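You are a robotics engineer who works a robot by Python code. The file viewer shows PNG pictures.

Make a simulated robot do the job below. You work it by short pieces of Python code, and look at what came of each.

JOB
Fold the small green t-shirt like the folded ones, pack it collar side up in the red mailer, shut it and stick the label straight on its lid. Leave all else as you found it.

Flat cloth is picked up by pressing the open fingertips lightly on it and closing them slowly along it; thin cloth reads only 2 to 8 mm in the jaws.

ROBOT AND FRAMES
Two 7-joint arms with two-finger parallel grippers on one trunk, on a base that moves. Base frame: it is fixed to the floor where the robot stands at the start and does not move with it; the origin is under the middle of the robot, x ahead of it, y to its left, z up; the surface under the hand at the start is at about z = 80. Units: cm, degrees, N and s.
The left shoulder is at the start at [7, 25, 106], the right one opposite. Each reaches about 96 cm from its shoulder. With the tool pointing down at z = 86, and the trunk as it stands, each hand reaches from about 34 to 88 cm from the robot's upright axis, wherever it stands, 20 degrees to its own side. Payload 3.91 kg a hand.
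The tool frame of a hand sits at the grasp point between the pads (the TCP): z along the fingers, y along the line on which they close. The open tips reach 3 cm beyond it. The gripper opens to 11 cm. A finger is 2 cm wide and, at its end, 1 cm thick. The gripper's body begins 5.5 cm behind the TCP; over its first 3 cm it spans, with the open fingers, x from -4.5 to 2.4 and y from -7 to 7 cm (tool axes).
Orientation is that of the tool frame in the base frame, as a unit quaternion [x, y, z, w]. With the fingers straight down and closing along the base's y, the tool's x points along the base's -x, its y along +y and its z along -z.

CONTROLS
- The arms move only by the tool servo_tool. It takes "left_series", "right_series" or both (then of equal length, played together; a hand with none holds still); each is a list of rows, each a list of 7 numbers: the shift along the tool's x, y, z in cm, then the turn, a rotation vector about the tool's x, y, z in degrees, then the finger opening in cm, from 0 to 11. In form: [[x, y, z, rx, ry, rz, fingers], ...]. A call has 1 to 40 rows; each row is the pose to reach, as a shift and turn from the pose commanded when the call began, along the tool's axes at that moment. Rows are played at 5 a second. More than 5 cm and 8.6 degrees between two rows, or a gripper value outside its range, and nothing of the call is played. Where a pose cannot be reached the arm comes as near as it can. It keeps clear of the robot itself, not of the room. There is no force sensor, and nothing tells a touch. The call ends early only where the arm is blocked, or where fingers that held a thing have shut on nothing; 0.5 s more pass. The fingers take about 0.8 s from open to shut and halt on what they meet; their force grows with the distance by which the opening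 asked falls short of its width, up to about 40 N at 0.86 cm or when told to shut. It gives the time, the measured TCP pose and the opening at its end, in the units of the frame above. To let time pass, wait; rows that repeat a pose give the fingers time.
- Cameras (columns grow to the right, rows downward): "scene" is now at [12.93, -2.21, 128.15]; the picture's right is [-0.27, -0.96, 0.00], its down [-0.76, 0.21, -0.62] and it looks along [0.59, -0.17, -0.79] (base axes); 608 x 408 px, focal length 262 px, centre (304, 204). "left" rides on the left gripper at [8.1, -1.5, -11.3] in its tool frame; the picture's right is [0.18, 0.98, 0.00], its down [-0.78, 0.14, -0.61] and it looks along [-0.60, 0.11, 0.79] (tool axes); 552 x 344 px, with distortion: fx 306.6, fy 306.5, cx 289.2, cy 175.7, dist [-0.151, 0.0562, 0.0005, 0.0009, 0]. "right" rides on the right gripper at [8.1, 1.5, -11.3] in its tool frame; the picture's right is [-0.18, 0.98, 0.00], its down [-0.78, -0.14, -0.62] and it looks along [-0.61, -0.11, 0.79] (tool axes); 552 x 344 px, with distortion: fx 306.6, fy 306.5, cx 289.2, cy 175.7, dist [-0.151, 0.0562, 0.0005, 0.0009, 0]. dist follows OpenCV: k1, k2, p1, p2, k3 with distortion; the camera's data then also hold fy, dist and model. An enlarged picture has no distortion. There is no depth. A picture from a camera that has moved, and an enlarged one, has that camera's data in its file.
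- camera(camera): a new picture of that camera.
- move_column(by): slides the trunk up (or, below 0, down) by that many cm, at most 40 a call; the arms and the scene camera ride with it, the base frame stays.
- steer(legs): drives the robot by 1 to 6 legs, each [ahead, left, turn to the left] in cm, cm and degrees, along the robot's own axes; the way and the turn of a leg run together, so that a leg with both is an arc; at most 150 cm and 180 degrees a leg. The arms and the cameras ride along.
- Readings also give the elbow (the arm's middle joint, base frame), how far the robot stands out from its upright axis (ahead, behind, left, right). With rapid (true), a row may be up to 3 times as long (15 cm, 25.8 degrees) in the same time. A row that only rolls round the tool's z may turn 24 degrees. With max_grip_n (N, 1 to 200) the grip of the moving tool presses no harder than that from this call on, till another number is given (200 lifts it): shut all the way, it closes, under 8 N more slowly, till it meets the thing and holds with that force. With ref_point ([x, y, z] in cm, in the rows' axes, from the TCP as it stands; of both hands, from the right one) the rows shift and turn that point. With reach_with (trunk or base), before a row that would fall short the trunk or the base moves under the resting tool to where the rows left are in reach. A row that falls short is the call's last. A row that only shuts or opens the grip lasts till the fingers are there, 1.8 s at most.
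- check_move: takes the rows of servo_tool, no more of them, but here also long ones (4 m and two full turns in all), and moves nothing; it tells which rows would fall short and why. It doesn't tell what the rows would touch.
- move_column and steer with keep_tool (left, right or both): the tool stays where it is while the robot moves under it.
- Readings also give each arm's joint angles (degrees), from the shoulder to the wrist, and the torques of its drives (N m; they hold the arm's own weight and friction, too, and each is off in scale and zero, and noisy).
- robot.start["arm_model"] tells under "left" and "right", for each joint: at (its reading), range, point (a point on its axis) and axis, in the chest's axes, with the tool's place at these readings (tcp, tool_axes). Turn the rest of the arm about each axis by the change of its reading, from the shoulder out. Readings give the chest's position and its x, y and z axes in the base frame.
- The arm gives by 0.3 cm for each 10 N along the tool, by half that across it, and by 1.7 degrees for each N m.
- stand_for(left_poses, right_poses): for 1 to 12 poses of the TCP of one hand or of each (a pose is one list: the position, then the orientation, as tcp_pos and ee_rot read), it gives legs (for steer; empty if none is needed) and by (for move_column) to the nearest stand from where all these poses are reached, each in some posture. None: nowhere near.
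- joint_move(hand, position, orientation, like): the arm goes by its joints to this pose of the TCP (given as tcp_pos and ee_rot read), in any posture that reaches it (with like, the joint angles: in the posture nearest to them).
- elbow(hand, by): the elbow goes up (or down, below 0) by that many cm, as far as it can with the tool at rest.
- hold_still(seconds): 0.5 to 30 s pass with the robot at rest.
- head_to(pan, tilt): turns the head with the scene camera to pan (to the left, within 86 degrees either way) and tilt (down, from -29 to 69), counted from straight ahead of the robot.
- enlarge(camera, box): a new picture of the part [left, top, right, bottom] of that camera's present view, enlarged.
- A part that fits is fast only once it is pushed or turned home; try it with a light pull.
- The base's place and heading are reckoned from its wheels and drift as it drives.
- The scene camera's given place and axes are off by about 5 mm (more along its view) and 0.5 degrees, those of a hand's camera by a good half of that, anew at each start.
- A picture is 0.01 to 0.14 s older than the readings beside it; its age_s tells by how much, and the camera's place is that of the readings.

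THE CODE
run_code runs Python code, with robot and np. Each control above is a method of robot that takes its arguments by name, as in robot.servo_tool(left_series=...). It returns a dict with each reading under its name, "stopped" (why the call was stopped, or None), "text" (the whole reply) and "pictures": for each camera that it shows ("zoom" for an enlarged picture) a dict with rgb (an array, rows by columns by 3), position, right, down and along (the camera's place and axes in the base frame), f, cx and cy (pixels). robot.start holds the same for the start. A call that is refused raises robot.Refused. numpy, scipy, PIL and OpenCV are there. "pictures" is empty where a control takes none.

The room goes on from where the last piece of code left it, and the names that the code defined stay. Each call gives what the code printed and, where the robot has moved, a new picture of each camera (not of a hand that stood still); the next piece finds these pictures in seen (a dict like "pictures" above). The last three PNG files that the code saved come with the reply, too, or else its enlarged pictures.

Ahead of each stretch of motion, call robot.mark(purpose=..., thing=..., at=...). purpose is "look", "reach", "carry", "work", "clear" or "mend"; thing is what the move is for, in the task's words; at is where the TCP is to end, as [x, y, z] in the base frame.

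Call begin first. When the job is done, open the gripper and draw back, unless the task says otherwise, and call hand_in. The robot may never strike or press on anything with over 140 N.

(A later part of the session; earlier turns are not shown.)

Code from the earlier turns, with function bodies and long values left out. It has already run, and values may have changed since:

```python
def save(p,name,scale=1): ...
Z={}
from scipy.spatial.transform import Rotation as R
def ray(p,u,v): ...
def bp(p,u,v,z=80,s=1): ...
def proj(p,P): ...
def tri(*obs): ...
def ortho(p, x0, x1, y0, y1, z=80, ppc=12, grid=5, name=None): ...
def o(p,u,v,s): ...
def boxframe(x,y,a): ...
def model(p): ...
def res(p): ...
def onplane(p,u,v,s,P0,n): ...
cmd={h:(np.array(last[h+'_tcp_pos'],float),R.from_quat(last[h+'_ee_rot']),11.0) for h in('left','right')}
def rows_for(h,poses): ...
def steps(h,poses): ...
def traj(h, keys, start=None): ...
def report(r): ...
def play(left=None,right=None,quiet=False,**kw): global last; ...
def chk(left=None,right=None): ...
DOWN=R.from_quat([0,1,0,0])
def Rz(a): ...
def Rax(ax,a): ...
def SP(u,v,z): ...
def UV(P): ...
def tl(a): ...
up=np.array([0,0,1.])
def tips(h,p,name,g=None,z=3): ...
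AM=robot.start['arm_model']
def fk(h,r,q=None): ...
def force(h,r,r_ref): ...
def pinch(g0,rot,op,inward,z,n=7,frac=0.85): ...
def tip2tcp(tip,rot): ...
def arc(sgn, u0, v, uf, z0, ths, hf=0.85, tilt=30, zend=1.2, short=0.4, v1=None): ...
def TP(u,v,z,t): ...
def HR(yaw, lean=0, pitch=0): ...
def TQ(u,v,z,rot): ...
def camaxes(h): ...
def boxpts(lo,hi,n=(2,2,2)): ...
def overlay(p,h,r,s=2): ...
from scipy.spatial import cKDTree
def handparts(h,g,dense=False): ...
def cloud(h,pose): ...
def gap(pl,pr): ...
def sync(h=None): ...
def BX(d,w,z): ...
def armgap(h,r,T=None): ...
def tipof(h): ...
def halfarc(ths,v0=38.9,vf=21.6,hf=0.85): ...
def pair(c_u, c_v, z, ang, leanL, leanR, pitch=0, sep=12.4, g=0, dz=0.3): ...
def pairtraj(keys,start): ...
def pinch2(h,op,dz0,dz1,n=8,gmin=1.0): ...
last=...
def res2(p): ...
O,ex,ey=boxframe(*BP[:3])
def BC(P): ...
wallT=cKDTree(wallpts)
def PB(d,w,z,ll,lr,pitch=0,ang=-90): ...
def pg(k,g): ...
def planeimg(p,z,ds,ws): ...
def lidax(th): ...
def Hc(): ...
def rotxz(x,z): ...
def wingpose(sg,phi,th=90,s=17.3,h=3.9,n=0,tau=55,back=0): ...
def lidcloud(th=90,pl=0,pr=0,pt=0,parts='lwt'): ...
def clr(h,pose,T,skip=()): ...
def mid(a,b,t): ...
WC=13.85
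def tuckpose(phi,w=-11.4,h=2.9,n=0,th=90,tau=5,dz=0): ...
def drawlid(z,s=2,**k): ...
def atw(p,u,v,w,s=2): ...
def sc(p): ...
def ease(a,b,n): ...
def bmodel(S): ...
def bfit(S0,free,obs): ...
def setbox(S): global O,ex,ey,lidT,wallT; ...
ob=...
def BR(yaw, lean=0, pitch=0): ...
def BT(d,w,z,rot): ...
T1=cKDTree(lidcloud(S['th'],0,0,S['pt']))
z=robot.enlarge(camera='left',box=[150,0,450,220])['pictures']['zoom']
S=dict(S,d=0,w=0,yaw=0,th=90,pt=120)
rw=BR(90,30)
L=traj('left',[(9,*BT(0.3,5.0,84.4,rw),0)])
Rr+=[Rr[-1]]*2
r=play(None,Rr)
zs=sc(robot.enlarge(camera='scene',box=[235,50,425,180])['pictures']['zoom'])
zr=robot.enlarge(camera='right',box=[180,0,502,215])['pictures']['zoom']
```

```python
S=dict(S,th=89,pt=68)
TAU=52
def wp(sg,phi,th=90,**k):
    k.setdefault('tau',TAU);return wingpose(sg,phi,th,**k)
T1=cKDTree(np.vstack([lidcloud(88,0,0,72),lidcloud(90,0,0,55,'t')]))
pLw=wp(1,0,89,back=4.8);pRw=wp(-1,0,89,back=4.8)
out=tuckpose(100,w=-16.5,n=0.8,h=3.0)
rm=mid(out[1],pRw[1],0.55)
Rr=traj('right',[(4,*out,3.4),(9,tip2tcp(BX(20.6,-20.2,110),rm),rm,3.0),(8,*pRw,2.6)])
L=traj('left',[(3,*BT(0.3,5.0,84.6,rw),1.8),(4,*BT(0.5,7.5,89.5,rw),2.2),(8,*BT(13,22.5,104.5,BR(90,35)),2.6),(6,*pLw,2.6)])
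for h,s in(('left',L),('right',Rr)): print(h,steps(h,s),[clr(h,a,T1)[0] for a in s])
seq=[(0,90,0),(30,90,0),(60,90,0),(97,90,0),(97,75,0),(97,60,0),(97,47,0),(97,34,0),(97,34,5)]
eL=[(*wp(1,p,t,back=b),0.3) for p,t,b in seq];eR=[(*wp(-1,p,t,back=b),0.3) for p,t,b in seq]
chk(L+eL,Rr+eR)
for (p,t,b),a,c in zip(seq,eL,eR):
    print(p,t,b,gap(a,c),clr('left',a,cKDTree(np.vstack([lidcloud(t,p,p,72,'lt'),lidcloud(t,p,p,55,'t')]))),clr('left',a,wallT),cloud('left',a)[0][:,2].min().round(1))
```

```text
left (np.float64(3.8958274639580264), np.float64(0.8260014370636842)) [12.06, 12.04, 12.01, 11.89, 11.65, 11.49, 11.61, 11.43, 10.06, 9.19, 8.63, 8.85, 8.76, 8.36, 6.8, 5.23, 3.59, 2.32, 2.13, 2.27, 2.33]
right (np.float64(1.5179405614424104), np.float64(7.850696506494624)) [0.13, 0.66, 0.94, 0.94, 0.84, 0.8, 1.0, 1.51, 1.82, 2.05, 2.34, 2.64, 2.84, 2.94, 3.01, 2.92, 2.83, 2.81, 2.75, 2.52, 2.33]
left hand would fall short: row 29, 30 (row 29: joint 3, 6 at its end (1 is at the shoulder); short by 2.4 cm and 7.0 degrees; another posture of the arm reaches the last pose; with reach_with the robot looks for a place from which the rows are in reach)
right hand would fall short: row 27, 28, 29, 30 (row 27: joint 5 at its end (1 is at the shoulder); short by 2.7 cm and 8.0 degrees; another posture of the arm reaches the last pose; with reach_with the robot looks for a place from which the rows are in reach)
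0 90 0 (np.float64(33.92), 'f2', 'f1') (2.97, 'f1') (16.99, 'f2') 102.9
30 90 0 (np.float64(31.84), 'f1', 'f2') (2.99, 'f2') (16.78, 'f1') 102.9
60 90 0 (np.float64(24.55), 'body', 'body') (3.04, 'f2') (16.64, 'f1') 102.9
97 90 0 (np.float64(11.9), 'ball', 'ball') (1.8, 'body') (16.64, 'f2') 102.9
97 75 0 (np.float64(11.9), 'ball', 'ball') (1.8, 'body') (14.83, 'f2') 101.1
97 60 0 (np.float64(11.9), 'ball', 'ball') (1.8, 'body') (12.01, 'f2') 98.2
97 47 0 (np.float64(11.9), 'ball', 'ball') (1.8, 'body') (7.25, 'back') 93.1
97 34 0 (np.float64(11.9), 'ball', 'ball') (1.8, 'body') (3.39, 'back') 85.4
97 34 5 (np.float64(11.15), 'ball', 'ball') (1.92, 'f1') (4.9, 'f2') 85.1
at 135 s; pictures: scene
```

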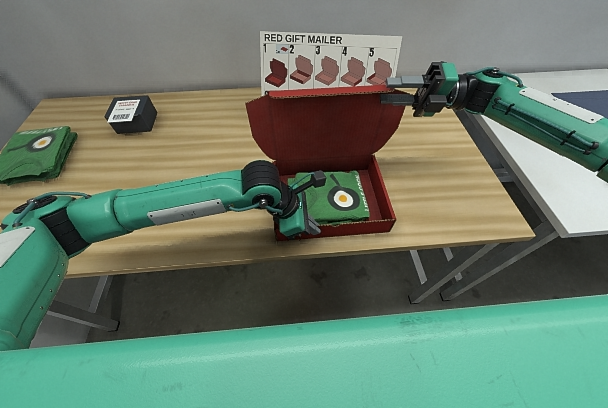

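```python
def fkq(h,q):
    m=AM[h];dq=np.radians(np.array(q,float)-m['at']);Rc=np.eye(3);tc=np.zeros(3);pts=[];axs=[]
    for i in range(7):
        p=Rc@m['point'][i]+tc;a=Rc@m['axis'][i];a/=np.linalg.norm(a);pts.append(p);axs.append(a)
        K=np.array([[0,-a[2],a[1]],[a[2],0,-a[0]],[-a[1],a[0],0]]);Ri=np.eye(3)+np.sin(dq[i])*K+(1-np.cos(dq[i]))*K@K;Rc=Ri@Rc;tc=Ri@(tc-p)+p
    return np.array(pts),np.array(axs),Rc@m['tcp']+tc,Rc@np.array(m['tool_axes']).T
def ik(h,pose,q0,chest=None,margin=3,its=60):
    c,C=chest or (np.array(last['chest position']),np.array(last['chest axes']).T)
    p=C.T@(pose[0]-c);Rt=C.T@pose[1].as_matrix();rg=np.array(AM[h]['range']);q=np.array(q0,float)
    lo,hi=rg[:,0]+margin,rg[:,1]-margin
    for _ in range(its):
        pts,axs,t,Rm=fkq(h,q);e=np.r_[(p-t)/25,R.from_matrix(Rt@Rm.T).as_rotvec()]
        if np.linalg.norm(e)<2e-4:break
        J=np.r_[np.cross(axs,t-pts).T/25,axs.T];W=np.ones(7)
        for k in range(3):
            Jw=J*W;dq=np.degrees(W*(Jw.T@np.linalg.solve(Jw@Jw.T+1e-3*np.eye(6),e)))
            bad=((q>=hi)&(dq>0))|((q<=lo)&(dq<0))
            if not bad.any():break
            W[bad]=0
        q=np.clip(q+dq*min(1,15/max(1e-9,abs(dq).max())),lo,hi)
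    return q,np.linalg.norm(p-t),np.degrees(np.linalg.norm(e[3:])),C@pts[3]+c
def follow(h,poses,q0=None,chest=None):
    q=np.array(last[h+'_joint angles'] if q0 is None else q0);out=[]
    for P in poses:
        q,e,er,el=ik(h,P,q,chest);out.append((q,e,er,el))
    return out
c0=np.array(last['chest position']);C0=np.array(last['chest axes']).T
print('chest in box frame',BC(c0))
for tau in(52,65):
 for dz in(-25,-12,0,15):
  for dd,dw in((0,0),(0,-11),(-12,-11),(-20,-11)):
    res=[]
    for h,sg in(('left',1),('right',-1)):
        P=[wp(sg,p,90,tau=tau) for p in np.linspace(0,97,8)]+[wp(sg,97,t,tau=tau) for t in np.linspace(86,35,14)]
        q0=[80,34,-64,83,-78,83,-42]
        f_=follow(h,P,q0,(c0+up*dz+ex*dd+ey*dw,C0))
        res.append((round(max(x[1] for x in f_),1),round(max(x[2] for x in f_),1),f_[-1][0].round(0),BC(f_[-1][3]).round(0)))
    print(tau,dz,dd,dw,*[str(a) for x in res for a in x])
```

```text
chest in box frame [-43.98  11.39 120.07]
52 -25 0 0 0.0 0.0 [ 131.   -2. -125.  136. -142.  112.  152.] [ -7.  33. 121.] 7.0 10.3 [ 135.   27. -144.  141. -161.  101.  144.] [-11. -31. 120.]
52 -25 0 -11 3.6 2.9 [ 125.   18. -130.  141. -161.  112.  140.] [ -5.  36. 116.] 3.4 4.1 [ 130.   12. -134.  141. -155.  111.  149.] [ -6. -32. 119.]
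52 -25 -12 -11 0.2 0.7 [ 135.   13. -144.  130. -161.   91.  150.] [-20.  34. 122.] 0.4 1.5 [ 135.   14. -144.  130. -161.   90.  149.] [-21. -33. 122.]
52 -25 -20 -11 25.3 37.5 [  80.  -20. -144.    5. -161.   69.  128.] [-21.  11.  87.] 25.3 37.9 [  80.  -20. -144.    5. -161.   69.  128.] [-21. -10.  87.]
52 -12 0 0 0.7 2.2 [ 121.  -18. -140.  130. -142.  112.  169.] [ -4.  23. 126.] 5.4 15.7 [ 117.   21. -144.  141. -161.  112.  152.] [ -3. -27. 124.]
52 -12 0 -11 2.1 7.0 [ 118.    6. -144.  141. -161.  112.  159.] [ -1.  28. 125.] 2.2 7.2 [ 118.    7. -144.  141. -161.  112.  158.] [ -2. -28. 126.]
52 -12 -12 -11 1.8 6.9 [ 116.    7. -144.  124. -161.  103.  153.] [-13.  29. 124.] 2.0 7.6 [ 117.    8. -144.  124. -161.  102.  153.] [-13. -29. 124.]
52 -12 -20 -11 23.9 35.4 [  69.  -20. -144.    5. -161.   72.  132.] [-23.  11.  93.] 23.9 35.3 [  69.  -20. -144.    5. -161.   72.  132.] [-23. -10.  93.]
52 0 0 0 2.5 9.0 [ 103.  -15. -144.  120. -150.  112.  165.] [  0.  25. 127.] 6.4 23.4 [ 103.   18. -144.  134. -161.  112.  155.] [  0. -25. 127.]
52 0 0 -11 4.1 14.7 [ 102.    4. -144.  129. -161.  112.  158.] [  2.  27. 127.] 4.2 15.2 [ 102.    5. -144.  129. -161.  112.  158.] [  2. -27. 127.]
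52 0 -12 -11 3.1 13.2 [ 100.    4. -144.  113. -161.  107.  155.] [-10.  27. 126.] 3.3 13.9 [ 100.    4. -144.  113. -161.  107.  155.] [-10. -27. 126.]
52 0 -20 -11 21.1 32.2 [  60.  -20. -144.    5. -161.   72.  136.] [-26.  11. 100.] 21.1 32.7 [  60.  -20. -144.    5. -161.   72.  136.] [-26. -10. 100.]
52 15 0 0 3.4 15.5 [  78.  -11. -144.   99. -161.  112.  157.] [  1.  28. 126.] 6.7 31.4 [  81.   13. -144.  112. -161.  112.  159.] [  1. -22. 128.]
52 15 0 -11 5.0 22.7 [  81.    1. -144.  108. -161.  112.  159.] [  2.  25. 127.] 5.1 23.3 [  81.    1. -144.  108. -161.  112.  159.] [  2. -25. 127.]
52 15 -12 -11 4.0 21.5 [  82.    0. -144.   93. -161.  105.  155.] [-10.  24. 128.] 4.2 22.2 [  82.    1. -144.   94. -161.  105.  155.] [-10. -24. 128.]
52 15 -20 -11 16.8 29.6 [  51.  -20. -144.    5. -161.   69.  139.] [-30.  11. 110.] 4.1 22.4 [  83.    1. -144.   81. -161.   92.  151.] [-18. -24. 128.]
65 -25 0 0 0.0 0.0 [ 117.   12. -107.  136. -144.  112.  129.] [ -2.  43. 113.] 7.0 5.5 [ 130.   54. -125.  141. -154.   79.  111.] [-18. -45. 110.]
65 -25 0 -11 3.3 3.9 [ 113.   30. -106.  141. -151.  108.  119.] [ -4.  44. 109.] 3.6 4.2 [ 125.   27. -118.  141. -146.  101.  128.] [ -7. -41. 115.]
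65 -25 -12 -11 28.3 48.7 [ 105.  -20.  -88.    5. -129.   86.   52.] [-14.  10. 105.] 28.3 49.0 [ 105.  -20.  -86.    5. -131.   86.   53.] [-14.  -9. 105.]
65 -25 -20 -11 23.9 39.2 [ 100.  -20.  -81.    5. -146.   74.   59.] [-21.  10. 102.] 24.0 39.4 [ 101.  -20. -100.    5. -128.   73.   60.] [-21.  -9. 102.]
65 -12 0 0 0.0 0.0 [ 113.   -1. -128.  133. -150.  112.  151.] [  0.  34. 122.] 5.2 12.1 [ 119.   27. -144.  141. -161.  101.  145.] [ -5. -31. 124.]
65 -12 0 -11 1.8 1.8 [ 116.   10. -141.  141. -161.  109.  154.] [ -1.  31. 124.] 2.0 2.0 [ 118.    9. -144.  141. -161.  107.  157.] [ -2. -30. 125.]
65 -12 -12 -11 0.5 2.2 [ 121.   14. -144.  127. -161.   88.  149.] [-15.  34. 127.] 0.7 3.0 [ 121.   14. -144.  127. -161.   87.  149.] [-15. -34. 127.]
65 -12 -20 -11 24.6 36.1 [  71.  -20. -136.    5. -161.   64.  122.] [-23.  10.  95.] 24.6 36.4 [  71.  -20. -135.    5. -161.   64.  121.] [-23. -10.  95.]
65 0 0 0 0.0 0.0 [ 102.  -12. -143.  124. -153.  112.  164.] [  1.  27. 127.] 5.2 17.5 [ 103.   20. -144.  138. -161.  111.  152.] [ -0. -26. 127.]
65 0 0 -11 2.0 6.7 [ 101.    5. -144.  133. -161.  112.  158.] [  2.  28. 126.] 2.2 7.4 [ 101.    6. -144.  133. -161.  112.  158.] [  2. -28. 126.]
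65 0 -12 -11 1.9 8.4 [ 105.    9. -144.  117. -161.   94.  151.] [-10.  30. 129.] 2.1 9.1 [ 105.    9. -144.  118. -161.   94.  151.] [-11. -30. 129.]
65 0 -20 -11 22.0 31.5 [  60.  -20. -144.    5. -161.   66.  132.] [-26.  11. 100.] 22.0 32.0 [  60.  -20. -144.    5. -161.   66.  132.] [-26. -10. 100.]
65 15 0 0 1.8 7.7 [  80.   -9. -144.  105. -161.  112.  157.] [  1.  29. 126.] 6.1 25.8 [  83.   15. -144.  118. -161.  110.  156.] [  1. -23. 129.]
65 15 0 -11 3.8 15.8 [  82.    2. -144.  113. -161.  112.  158.] [  2.  26. 128.] 4.0 16.6 [  82.    3. -144.  114. -161.  112.  157.] [  2. -25. 128.]
65 15 -12 -11 3.2 16.1 [  86.    4. -144.   99. -161.   94.  151.] [ -9.  27. 131.] 3.3 16.8 [  87.    5. -144.  100. -161.   93.  151.] [-10. -27. 131.]
65 15 -20 -11 3.4 15.7 [  87.    4. -144.   87. -161.   81.  147.] [-17.  27. 131.] 17.9 25.3 [  51.  -18. -144.    5. -161.   60.  134.] [-29. -11. 110.]
at 135 s; pictures: none, as the robot has not moved
```

```python
robot.mark(purpose='reach',thing="red mailer: the lid's two side wings",at=list(map(float,wp(-1,0,89)[0])))
out=tuckpose(97,w=-16.5,n=1.0,h=3.2)
rm=mid(out[1],pRw[1],0.55)
Rr=traj('right',[(4,*out,3.4),(9,tip2tcp(BX(20.4,-20.4,110.2),rm),rm,3.0),(8,*pRw,2.6)])
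print(steps('right',Rr),[clr('right',a,T1)[0] for a in Rr])
r=play(L,Rr)
zs=sc(robot.enlarge(camera='scene',box=[215,40,445,245])['pictures']['zoom']);save(drawlid(zs,th=89,pt=68),'a.png')
zl=robot.enlarge(camera='left',box=[180,0,400,170])['pictures']['zoom'];save(drawlid(zl,th=89,pt=68),'b.png')
zr=robot.enlarge(camera='right',box=[180,0,400,170])['pictures']['zoom'];save(drawlid(zr,th=89,pt=68),'c.png')
```

```text
(np.float64(1.5294622934965239), np.float64(8.03950382444364)) [0.06, 0.65, 1.23, 1.27, 1.17, 1.27, 1.45, 1.92, 2.26, 2.49, 2.7, 2.94, 3.1, 3.15, 3.18, 3.1, 2.96, 2.88, 2.78, 2.54, 2.33]
left pos [ 54.   -24.14 109.78] err [-0.05 -0.05  0.14] rot err 0.4 open 2.67 elbow [31.19, 14.08, 113.6] 
   q [77.5, 35.9, -62.9, 86.6, -77.3, 79.8, -41.8] tau [23.02, 0.73, 8.19, 2.72, 0.39, -0.44, -0.18]
right pos [ 49.75 -68.92 109.58] err [ 0.05  0.06 -0.06] rot err 0.3 open 2.51 elbow [12.1, -88.5, 119.08] 
   q [86.8, 55.7, -77.5, 77.7, -58.9, 83.7, -68.3] tau [31.63, -0.02, 10.57, 0.08, 0.53, -0.32, 0.13]
t 139.3 stopped None chest [-12.67, -28.81, 119.95] [-13.3, -28.88, -5.6]
at 139 s; pictures: scene, right, left, a.png, b.png, c.png
```

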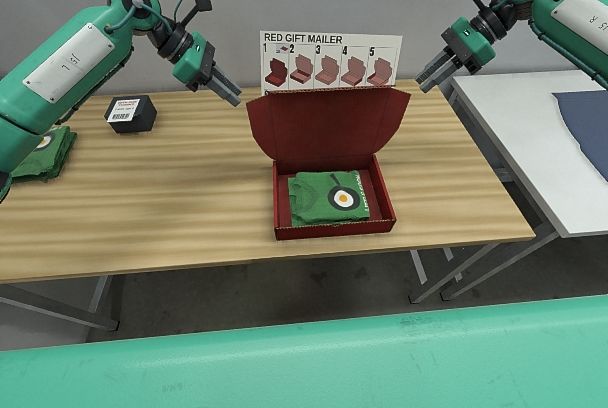

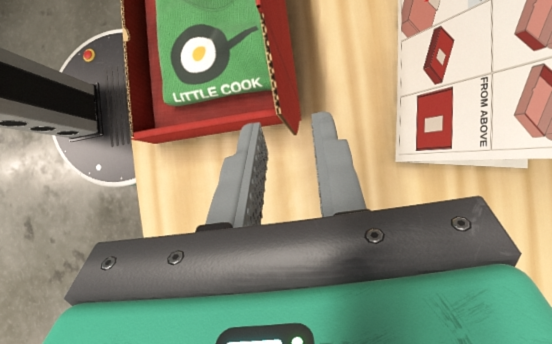

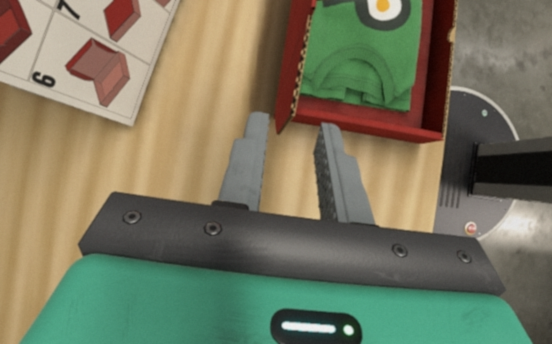

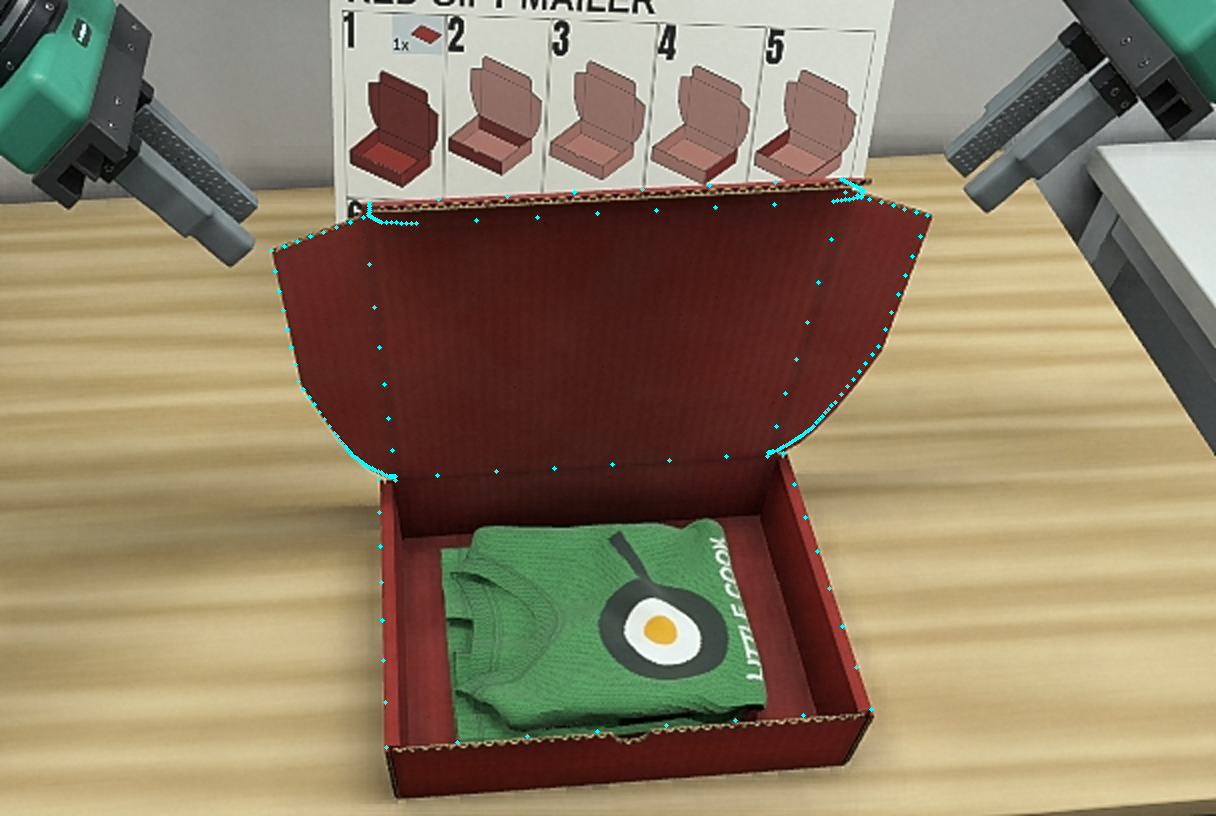

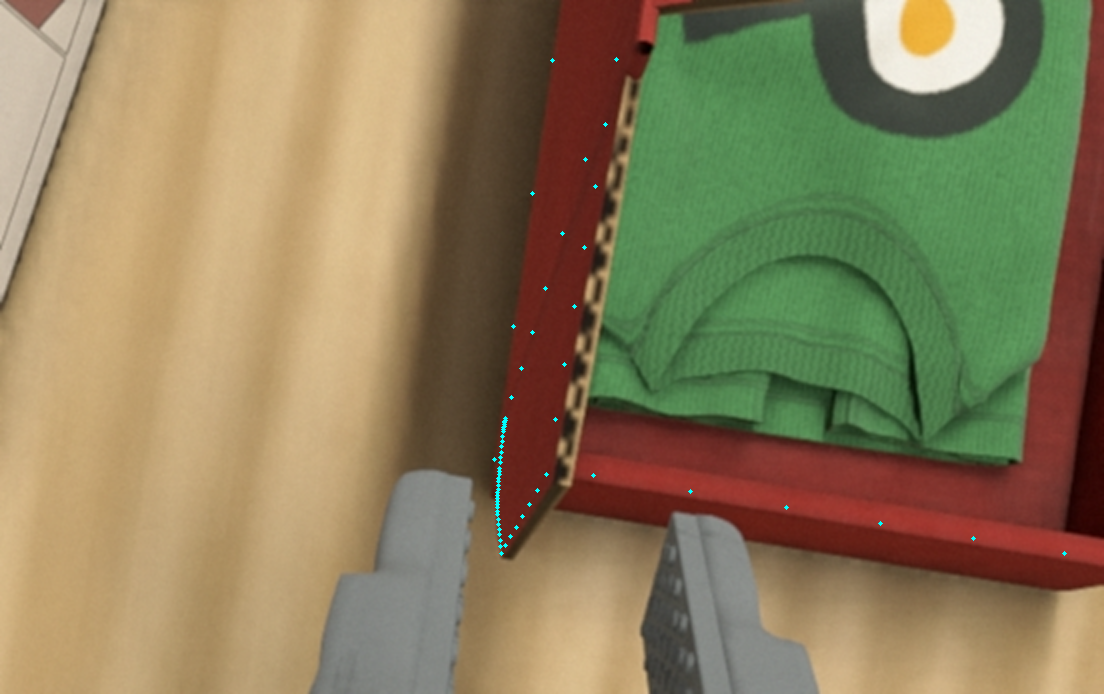

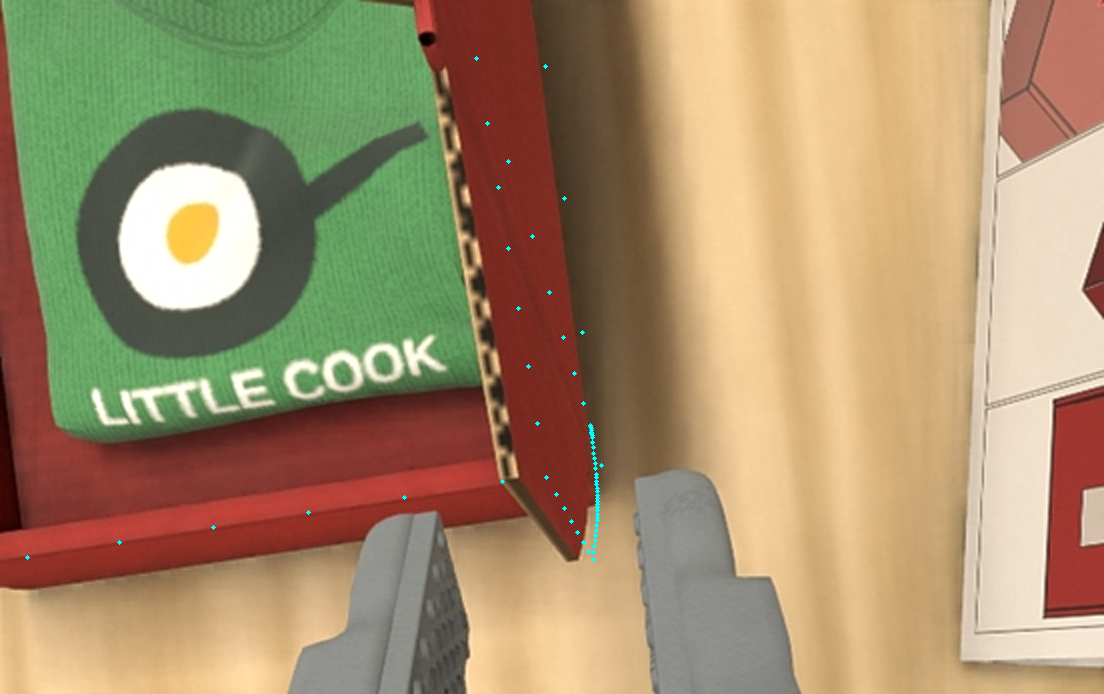

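```python
A17=dict(seen)
z=robot.enlarge(camera='right',box=[385,0,552,170])['pictures']['zoom'];Z['card8']=z;save(np.rot90(z['rgb'],1).copy(),'a.png',2.2)
print('L',atw(zl,567,485,19.35),atw(zl,632,78,14),atw(zl,645,45,14),'R',atw(zr,510,479,-19.35),atw(zr,440,68,-14),atw(zr,428,38,-14))
print('L z=105.7',BC(bp(zl,567,485,105.7,2)),'R',BC(bp(zr,510,479,105.7,2)))
ob=[('FLb',zs,395,798,2),('FRb',zs,850,763,2),('FLt',zs,385,749,2),('FRt',zs,873,711,2),('BLt',zs,381,481,2),('BRt',zs,786,454,2),('WLc',zs,273,250,2),('WRc',zs,932,214,2),('WLl',zs,301,385,2),('WRl',zs,881,349,2),('T',zs,400,208,2),('T',zs,830,188,2),('WLc',zl,567,485,2),('WRc',zr,510,479,2)]
S=bfit(S,['d','w','yaw','th','pt'],ob)
```

```text
L [ 21.72  19.35 105.14] [ 21.82  14.   107.38] [ 21.79  14.   108.22] R [ 21.58 -19.35 106.03] [ 21.57 -14.   107.7 ] [ 21.55 -14.   108.42]
L z=105.7 [ 21.77  19.46 105.7 ] R [ 21.55 -19.28 105.7 ]
{'d': -0.21, 'w': -0.05, 'yaw': -0.1, 'z': 0.0, 'tilt': 0.0, 'th': 88.76, 'pl': 0.0, 'pr': 0.0, 'pt': 58.89} 
 [ 0.08 -0.06 -0.28 -0.1   0.14  0.08  0.    0.13 -0.08  0.02 -0.04  0.1  -0.03  0.23 -0.06  0.33 -0.08 -0.1   0.03  0.02  0.05 -0.05 -0.06 -0.22  0.26  0.12]
at 139 s; pictures: a.png
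```

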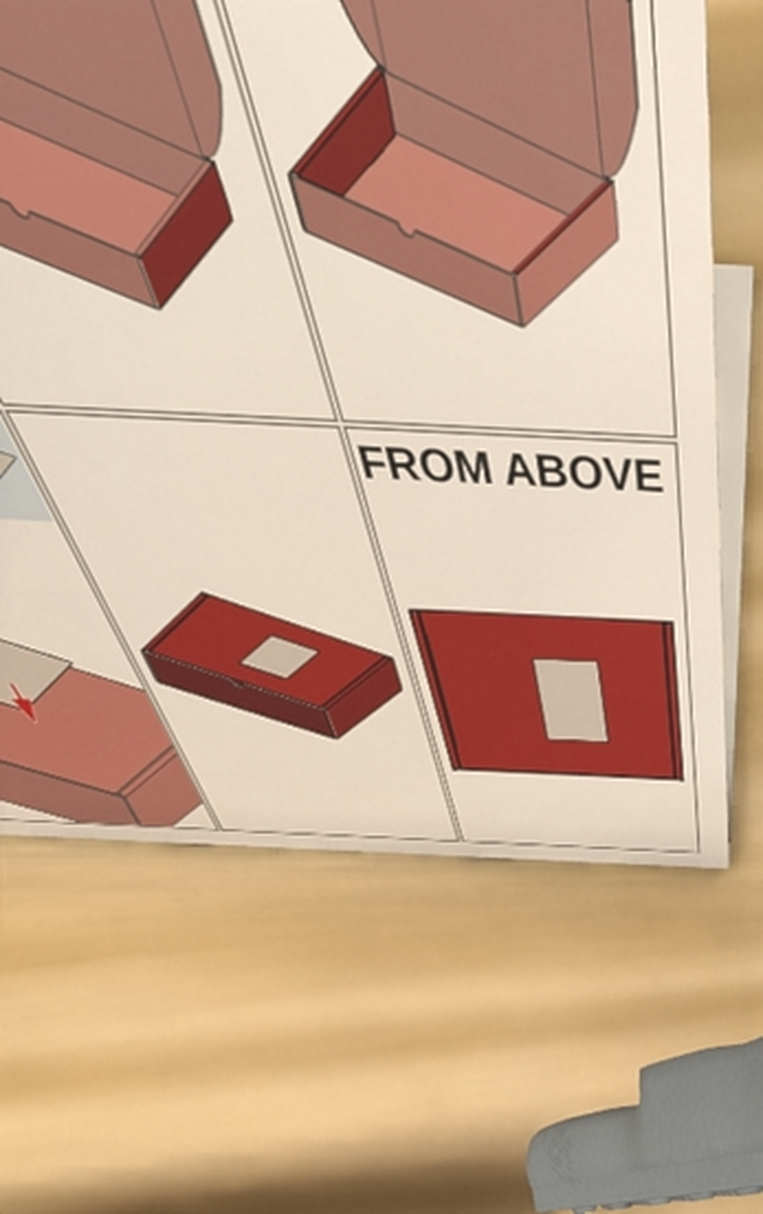

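```python
S=dict(S,yaw=-0.3,d=-0.3,w=0.05);setbox(S);TH0=88.6
robot.mark(purpose='work',thing="red mailer: fold the side wings in and lower the lid",at=list(map(float,wp(-1,97,TH0)[0])))
L=traj('left',[(6,*wp(1,0,TH0),2.0)])+[(*wp(1,0,TH0),0)];Rr=traj('right',[(6,*wp(-1,0,TH0),2.0)])+[(*wp(-1,0,TH0),0)]
r=play(L,Rr,max_grip_n=15,quiet=True);print(r['left_opening'],r['right_opening'])
ph=ease(0,98,18)
L=[(*wp(1,p,TH0),0) for p in ph];Rr=[(*wp(-1,p,TH0),0) for p in ph]
c=robot.check_move(left_series=rows_for('left',L),right_series=rows_for('right',Rr));print(c['text'])
if 'every row' in c['text'] and min(r['left_opening'],r['right_opening'])>0.1:
    r=play(L,Rr)
    zs=sc(robot.enlarge(camera='scene',box=[215,40,445,245])['pictures']['zoom']);save(drawlid(zs,th=TH0,pt=59,pl=98,pr=98),'a.png')
```

```text
0.27 0.22
every row is in reach
left pos [ 47.06 -32.93 105.87] err [-0.1   0.08  0.15] rot err 0.4 open 0.24 elbow [35.2, 3.4, 114.8] 
   q [81.4, 19.9, -80.0, 109.5, -135.9, 100.9, 89.1] tau [20.5, -1.94, 7.89, 1.51, -0.26, -0.82, -0.24]
right pos [ 44.49 -59.02 105.73] err [-0.02 -0.05  0.01] rot err 0.5 open 0.24 elbow [13.2, -87.8, 119.49] 
   q [88.2, 54.0, -87.3, 121.9, -129.2, 82.0, 78.2] tau [24.3, -2.47, 9.42, 0.07, -0.48, -0.64, 0.12]
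t 146.0 stopped None chest [-12.77, -28.81, 120.14] [-13.3, -28.88, -5.6]
at 146 s; pictures: scene, right, left, a.png
```

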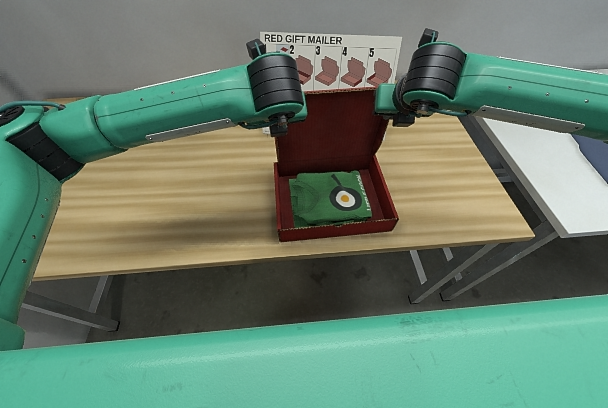

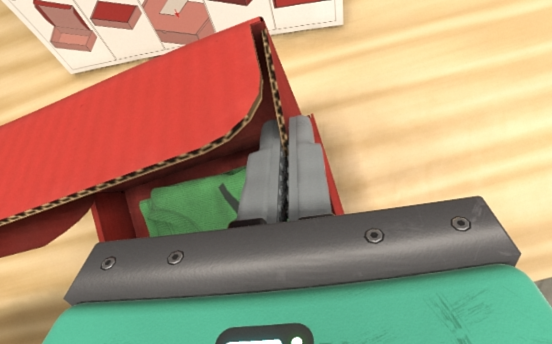

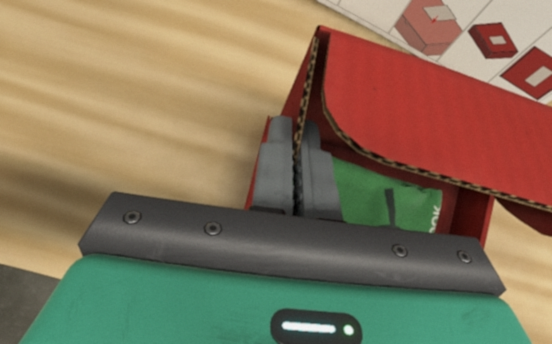

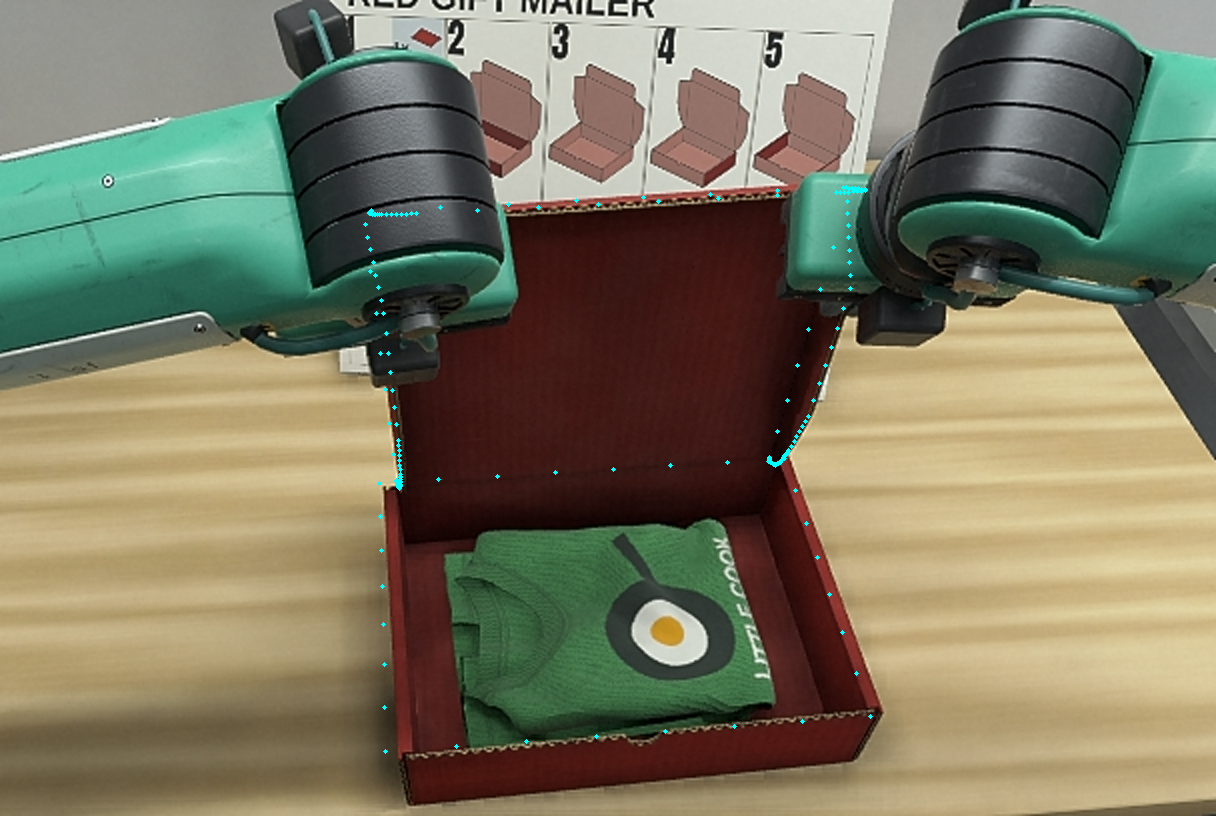

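```python
A18=dict(seen)
zl=robot.enlarge(camera='left',box=[180,0,420,190])['pictures']['zoom'];save(drawlid(zl,th=TH0,pt=59,pl=98,pr=98),'b.png')
zr=robot.enlarge(camera='right',box=[160,0,400,190])['pictures']['zoom'];save(drawlid(zr,th=TH0,pt=59,pl=98,pr=98),'c.png')
ob=[('FLb',zs,409,804,2),('FRb',zs,859,759,2),('FLt',zs,399,756,2),('FRt',zs,881,708,2),('BLt',zs,385,488,2),('BRt',zs,790,455,2),('LL',A18['left'],318,26,1),('LR',A18['right'],262,17,1),('T',zs,520,212,2),('T',zs,780,195,2)]
S2=bfit(S,['d','w','yaw','th','pt'],ob)
S3=bfit(S,['d','w','yaw','th','pt','tilt'],ob)
```

```text
{'d': -0.34, 'w': -0.8, 'yaw': 1.19, 'z': 0.0, 'tilt': 0.0, 'th': 88.4, 'pl': 0.0, 'pr': 0.0, 'pt': 58.83} 
 [-0.07 -0.03 -0.31 -0.    0.07  0.06  0.08  0.15 -0.1  -0.03 -0.25  0.01  0.08  0.22  0.32 -0.3  -0.01  0.01]
{'d': -0.34, 'w': -0.8, 'yaw': 1.19, 'z': 0.0, 'tilt': -0.02, 'th': 88.38, 'pl': 0.0, 'pr': 0.0, 'pt': 58.79} 
 [-0.07 -0.03 -0.31 -0.    0.07  0.06  0.08  0.15 -0.1  -0.02 -0.25  0.01  0.08  0.22  0.32 -0.3  -0.01  0.01]
at 146 s; pictures: b.png, c.png
```

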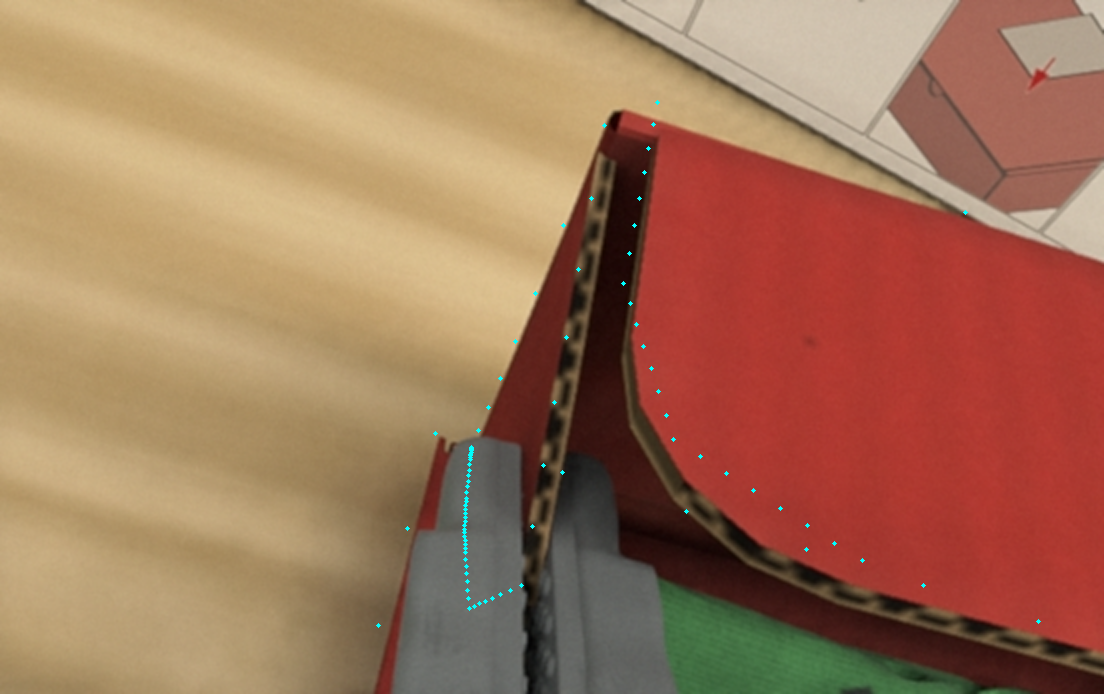

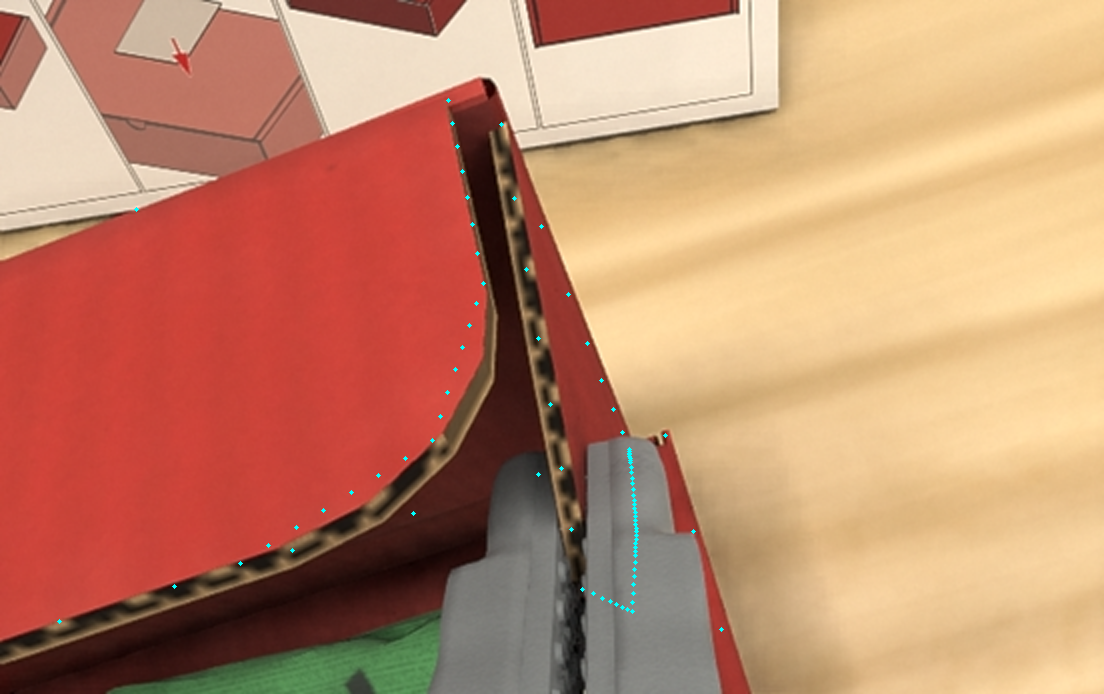

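```python
def holdpose(sg,phh,g,th=TH0,phw=98,sp=17.9,hp=3.29,push=0,thh=None,tau=TAU):
    es,ei=lidax(th);p=np.radians(phw);eh=sg*ey*np.cos(p)+ei*np.sin(p);en=sg*ey*np.sin(p)-ei*np.cos(p)
    piv=Hc()+es*sp+sg*ey*WC+eh*hp+en*(0.12-push)
    rot=wingpose(sg,phh,TH0 if thh is None else thh,tau=tau)[1]
    r0_=wingpose(sg,0,90,tau=tau)[1];sy=np.sign(r0_.apply([0,1,0])@ex)
    return piv-rot.apply([0.85,sy*g/2,2.9]),rot,g
print(holdpose(1,98,0.24)[0]-cmd['left'][0],holdpose(-1,98,0.24)[0]-cmd['right'][0])
def swing(sg):
    out=[holdpose(sg,98,g) for g in(0.9,1.8)]
    phs=ease(98,-2,17);gs=np.r_[2.6,3.3,3.8,[3.8]*14]
    return out+[holdpose(sg,p,g,push=0.25*min(1,(98-p)/60)) for p,g in zip(phs,gs)]
L=swing(1);Rr=swing(-1)
Tt=cKDTree(lidcloud(TH0,98,98,59,'lt'));Tw=cKDTree(lidcloud(TH0,98,98,59,'w'))
print([clr('left',a,Tt)[0] for a in L]);print([clr('left',a,Tw,skip=('f2',))[0] for a in L]);print([clr('left',a,Tw,skip=('f1',))[0] for a in L])
print(steps('left',L),min(gap(a,b)[0] for a,b in zip(L,Rr)))
ths_=ease(TH0,24,18)
def lower(sg): return [holdpose(sg,-2,3.8,th=t,push=0.25) for t in ths_]
chk(L+lower(1),Rr+lower(-1))
for t,a in list(zip(ths_,lower(1)))[::2]+[(24,lower(1)[-1])]:
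    print(round(t),clr('left',a,cKDTree(lidcloud(t,98,98,59,'lt'))),clr('left',a,cKDTree(lidcloud(t,98,98,59,'w')),skip=('f1',)),clr('left',a,wallT))
```

```text
[ 0.  0. -0.] [ 0. -0. -0.]
[1.46, 1.4, 1.63, 2.08, 2.49, 2.76, 2.84, 2.7, 2.57, 2.44, 2.34, 2.27, 2.2, 2.16, 2.14, 2.15, 2.15, 2.15, 2.11]
[0.78, 1.68, 2.41, 2.98, 3.32, 3.13, 2.92, 2.69, 2.47, 2.26, 2.07, 1.91, 1.77, 1.68, 1.62, 1.59, 1.6, 1.6, 1.61]
[0.12, 0.12, 0.15, 0.17, 0.16, 0.16, 0.15, 0.14, 0.12, 0.11, 0.09, 0.08, 0.09, 0.11, 0.12, 0.13, 0.1, 0.12, 0.11]
(np.float64(0.4500000000000005), np.float64(8.080602483207803)) 9.75
every row is in reach
87 (2.09, 'f2') (0.09, 'f2') (16.35, 'f1')
82 (1.96, 'f2') (0.09, 'f2') (15.93, 'f1')
75 (1.76, 'f2') (0.14, 'f2') (15.07, 'f1')
66 (1.54, 'f2') (0.16, 'f2') (13.66, 'f1')
56 (1.35, 'f2') (0.11, 'f2') (11.72, 'f1')
47 (1.21, 'f2') (0.15, 'f2') (9.4, 'f1')
38 (1.12, 'f2') (0.12, 'f2') (6.99, 'f1')
30 (1.09, 'f2') (0.12, 'f2') (4.86, 'f1')
25 (1.09, 'f2') (0.14, 'f2') (3.35, 'f1')
24 (1.1, 'f2') (0.14, 'f2') (2.95, 'f1')
at 146 s; pictures: scene
```

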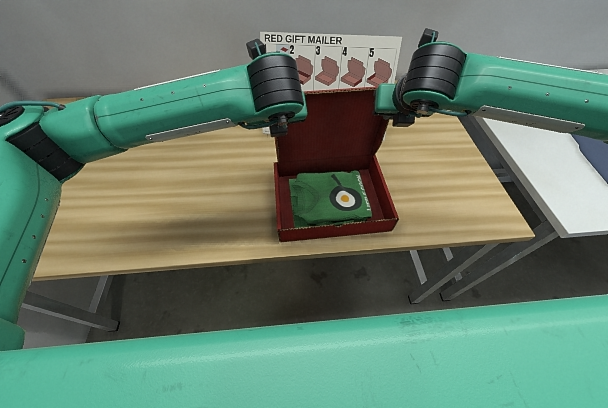

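```python
r=play(L,Rr)
zs=sc(robot.enlarge(camera='scene',box=[215,40,445,245])['pictures']['zoom']);save(drawlid(zs,th=TH0,pt=59,pl=98,pr=98),'a.png')
zl=robot.enlarge(camera='left',box=[150,0,450,200])['pictures']['zoom'];save(drawlid(zl,th=TH0,pt=59,pl=98,pr=98),'b.png')
zr=robot.enlarge(camera='right',box=[130,0,430,200])['pictures']['zoom'];save(drawlid(zr,th=TH0,pt=59,pl=98,pr=98),'c.png')
```

```text
left pos [ 48.02 -30.38 105.82] err [-0.06 -0.03  0.09] rot err 0.1 open 3.86 elbow [31.58, 13.59, 114.5] 
   q [79.6, 35.2, -74.1, 96.3, -77.5, 67.9, -35.4] tau [23.05, -0.51, 8.98, 1.92, 0.47, -0.82, -0.12]
right pos [ 44.89 -61.71 105.96] err [0.02 0.04 0.23] rot err 0.5 open 3.81 elbow [10.0, -89.58, 118.08] 
   q [84.1, 59.0, -80.3, 94.5, -61.1, 72.9, -61.0] tau [24.47, 0.53, 9.21, -0.26, 0.18, -0.27, 0.08]
t 150.2 stopped None chest [-12.74, -28.79, 120.04] [-13.3, -28.88, -5.6]
at 150 s; pictures: scene, right, left, a.png, b.png, c.png
```

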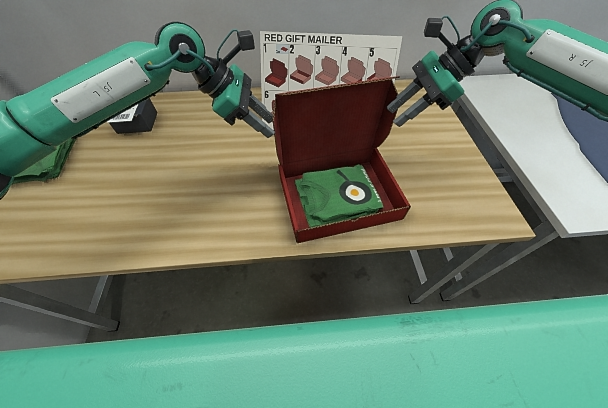

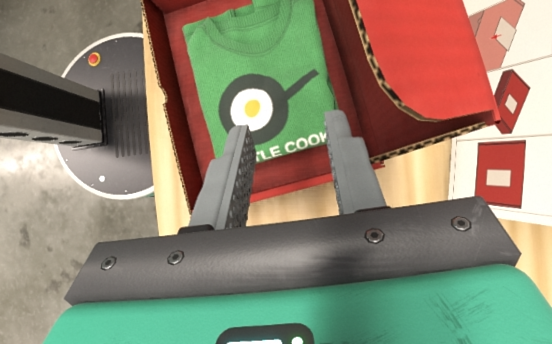

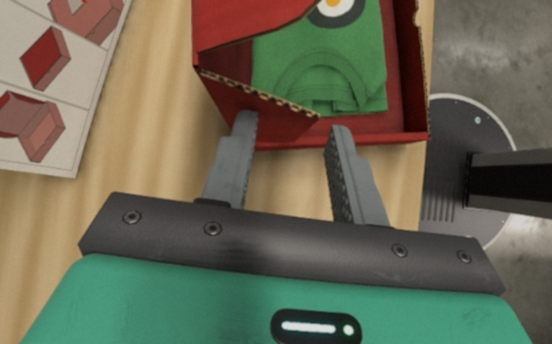

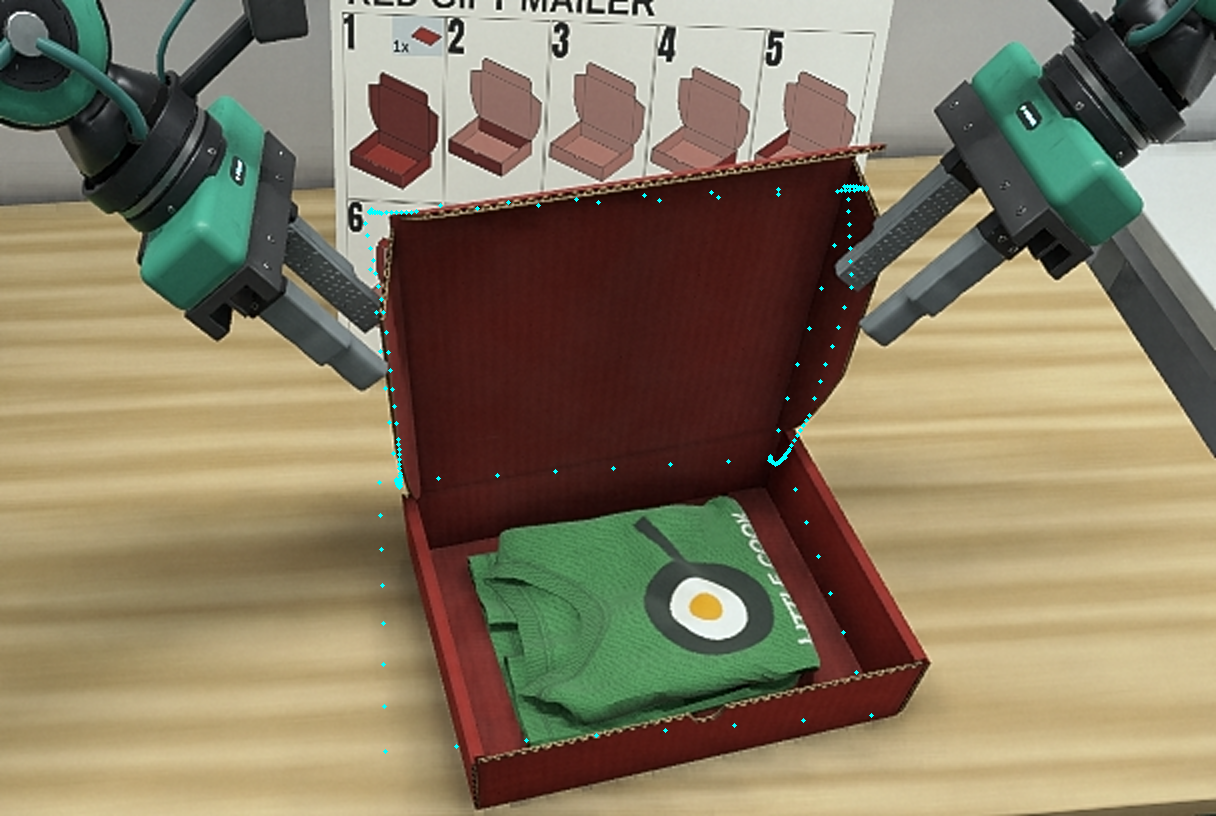

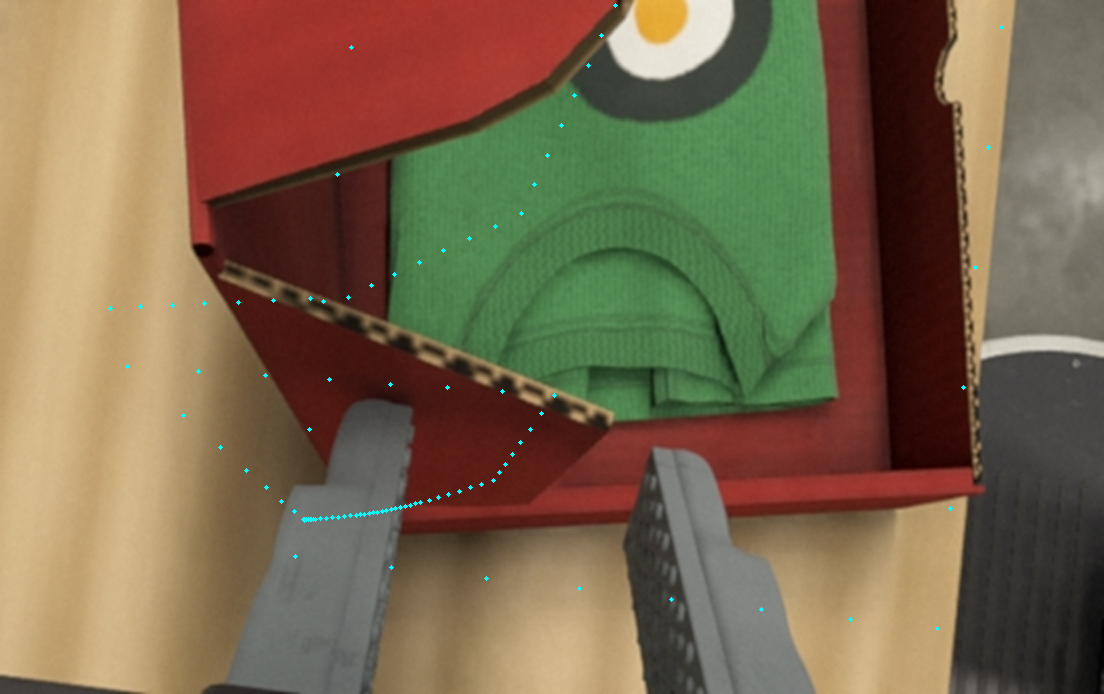

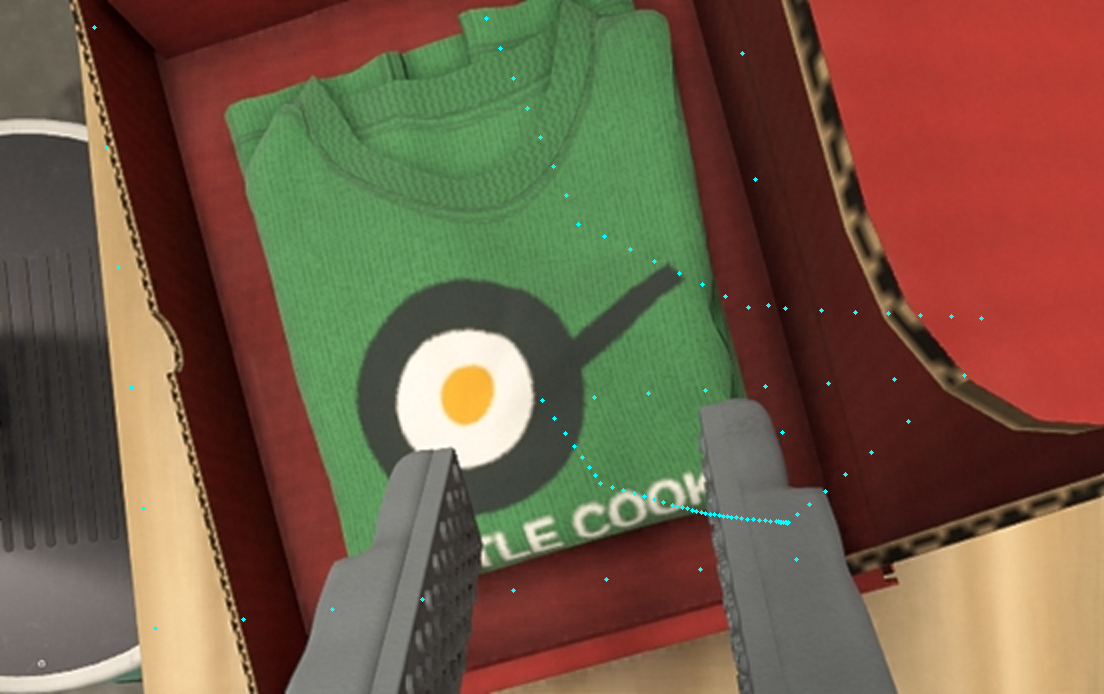

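```python
A19=dict(seen)
ob=[('FLb',zs,477,809,2),('FRb',zs,905,712,2),('FLt',zs,473,760,2),('FRt',zs,931,661,2),('BLt',zs,401,497,2),('BRt',zs,798,429,2),('LR',zs,885,147,2),('T',zs,440,215,2),('T',zs,800,163,2),('WRl',zs,845,372,2),
('LL',zl,203,248,2),('WLc',zl,612,419,2),('WLl',zl,530,502,2),('FLt',zl,984,490,2),('LR',A19['right'],496,118,1),('FRt',A19['right'],199,220,1),('WRc',zr,848,570,2),('BRt',zr,898,583,2)]
S=bfit(dict(S,yaw=10,pl=65,pr=60,pt=59),['d','w','yaw','th','pt','pl','pr'],[x for x in ob if not(x[0]=='FRt' and x[1] is A19['right'])]);setbox(S)
K=dict(th=S['th'],pt=S['pt'],pl=S['pl'],pr=S['pr'])
save(drawlid(zs,**K),'a.png');save(drawlid(zl,**K),'b.png')
zr2=robot.enlarge(camera='right',box=[280,50,530,220])['pictures']['zoom'];save(drawlid(zr2,**K),'c.png')
print(BC(tipof('left')),BC(tipof('right')))
Tw=cKDTree(lidcloud(S['th'],S['pl'],S['pr'],S['pt']));print(clr('left',cmd['left'],Tw),clr('right',cmd['right'],Tw))
```

```text
{'d': 0.86, 'w': -5.1, 'yaw': 8.7, 'z': 0.0, 'tilt': 0.0, 'th': 89.61, 'pl': 66.38, 'pr': 89.25, 'pt': 58.82} 
 [-0.02 -0.06 -0.32  0.13  0.09  0.11 -0.01  0.15  0.29 -0.1  -0.38 -0.23 -1.49  0.27 -0.02  0.02 -0.05  0.36 -0.   -0.47 -0.08  0.06  0.04 -0.08  0.03 -0.24
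  0.35  0.66 -0.65  0.3   0.03  0.28]
[ 18.52  16.39 103.37] [ 14.16 -11.15 103.37]
(0.45, 'f2') (0.19, 'f1')
at 150 s; pictures: a.png, b.png, c.png
```

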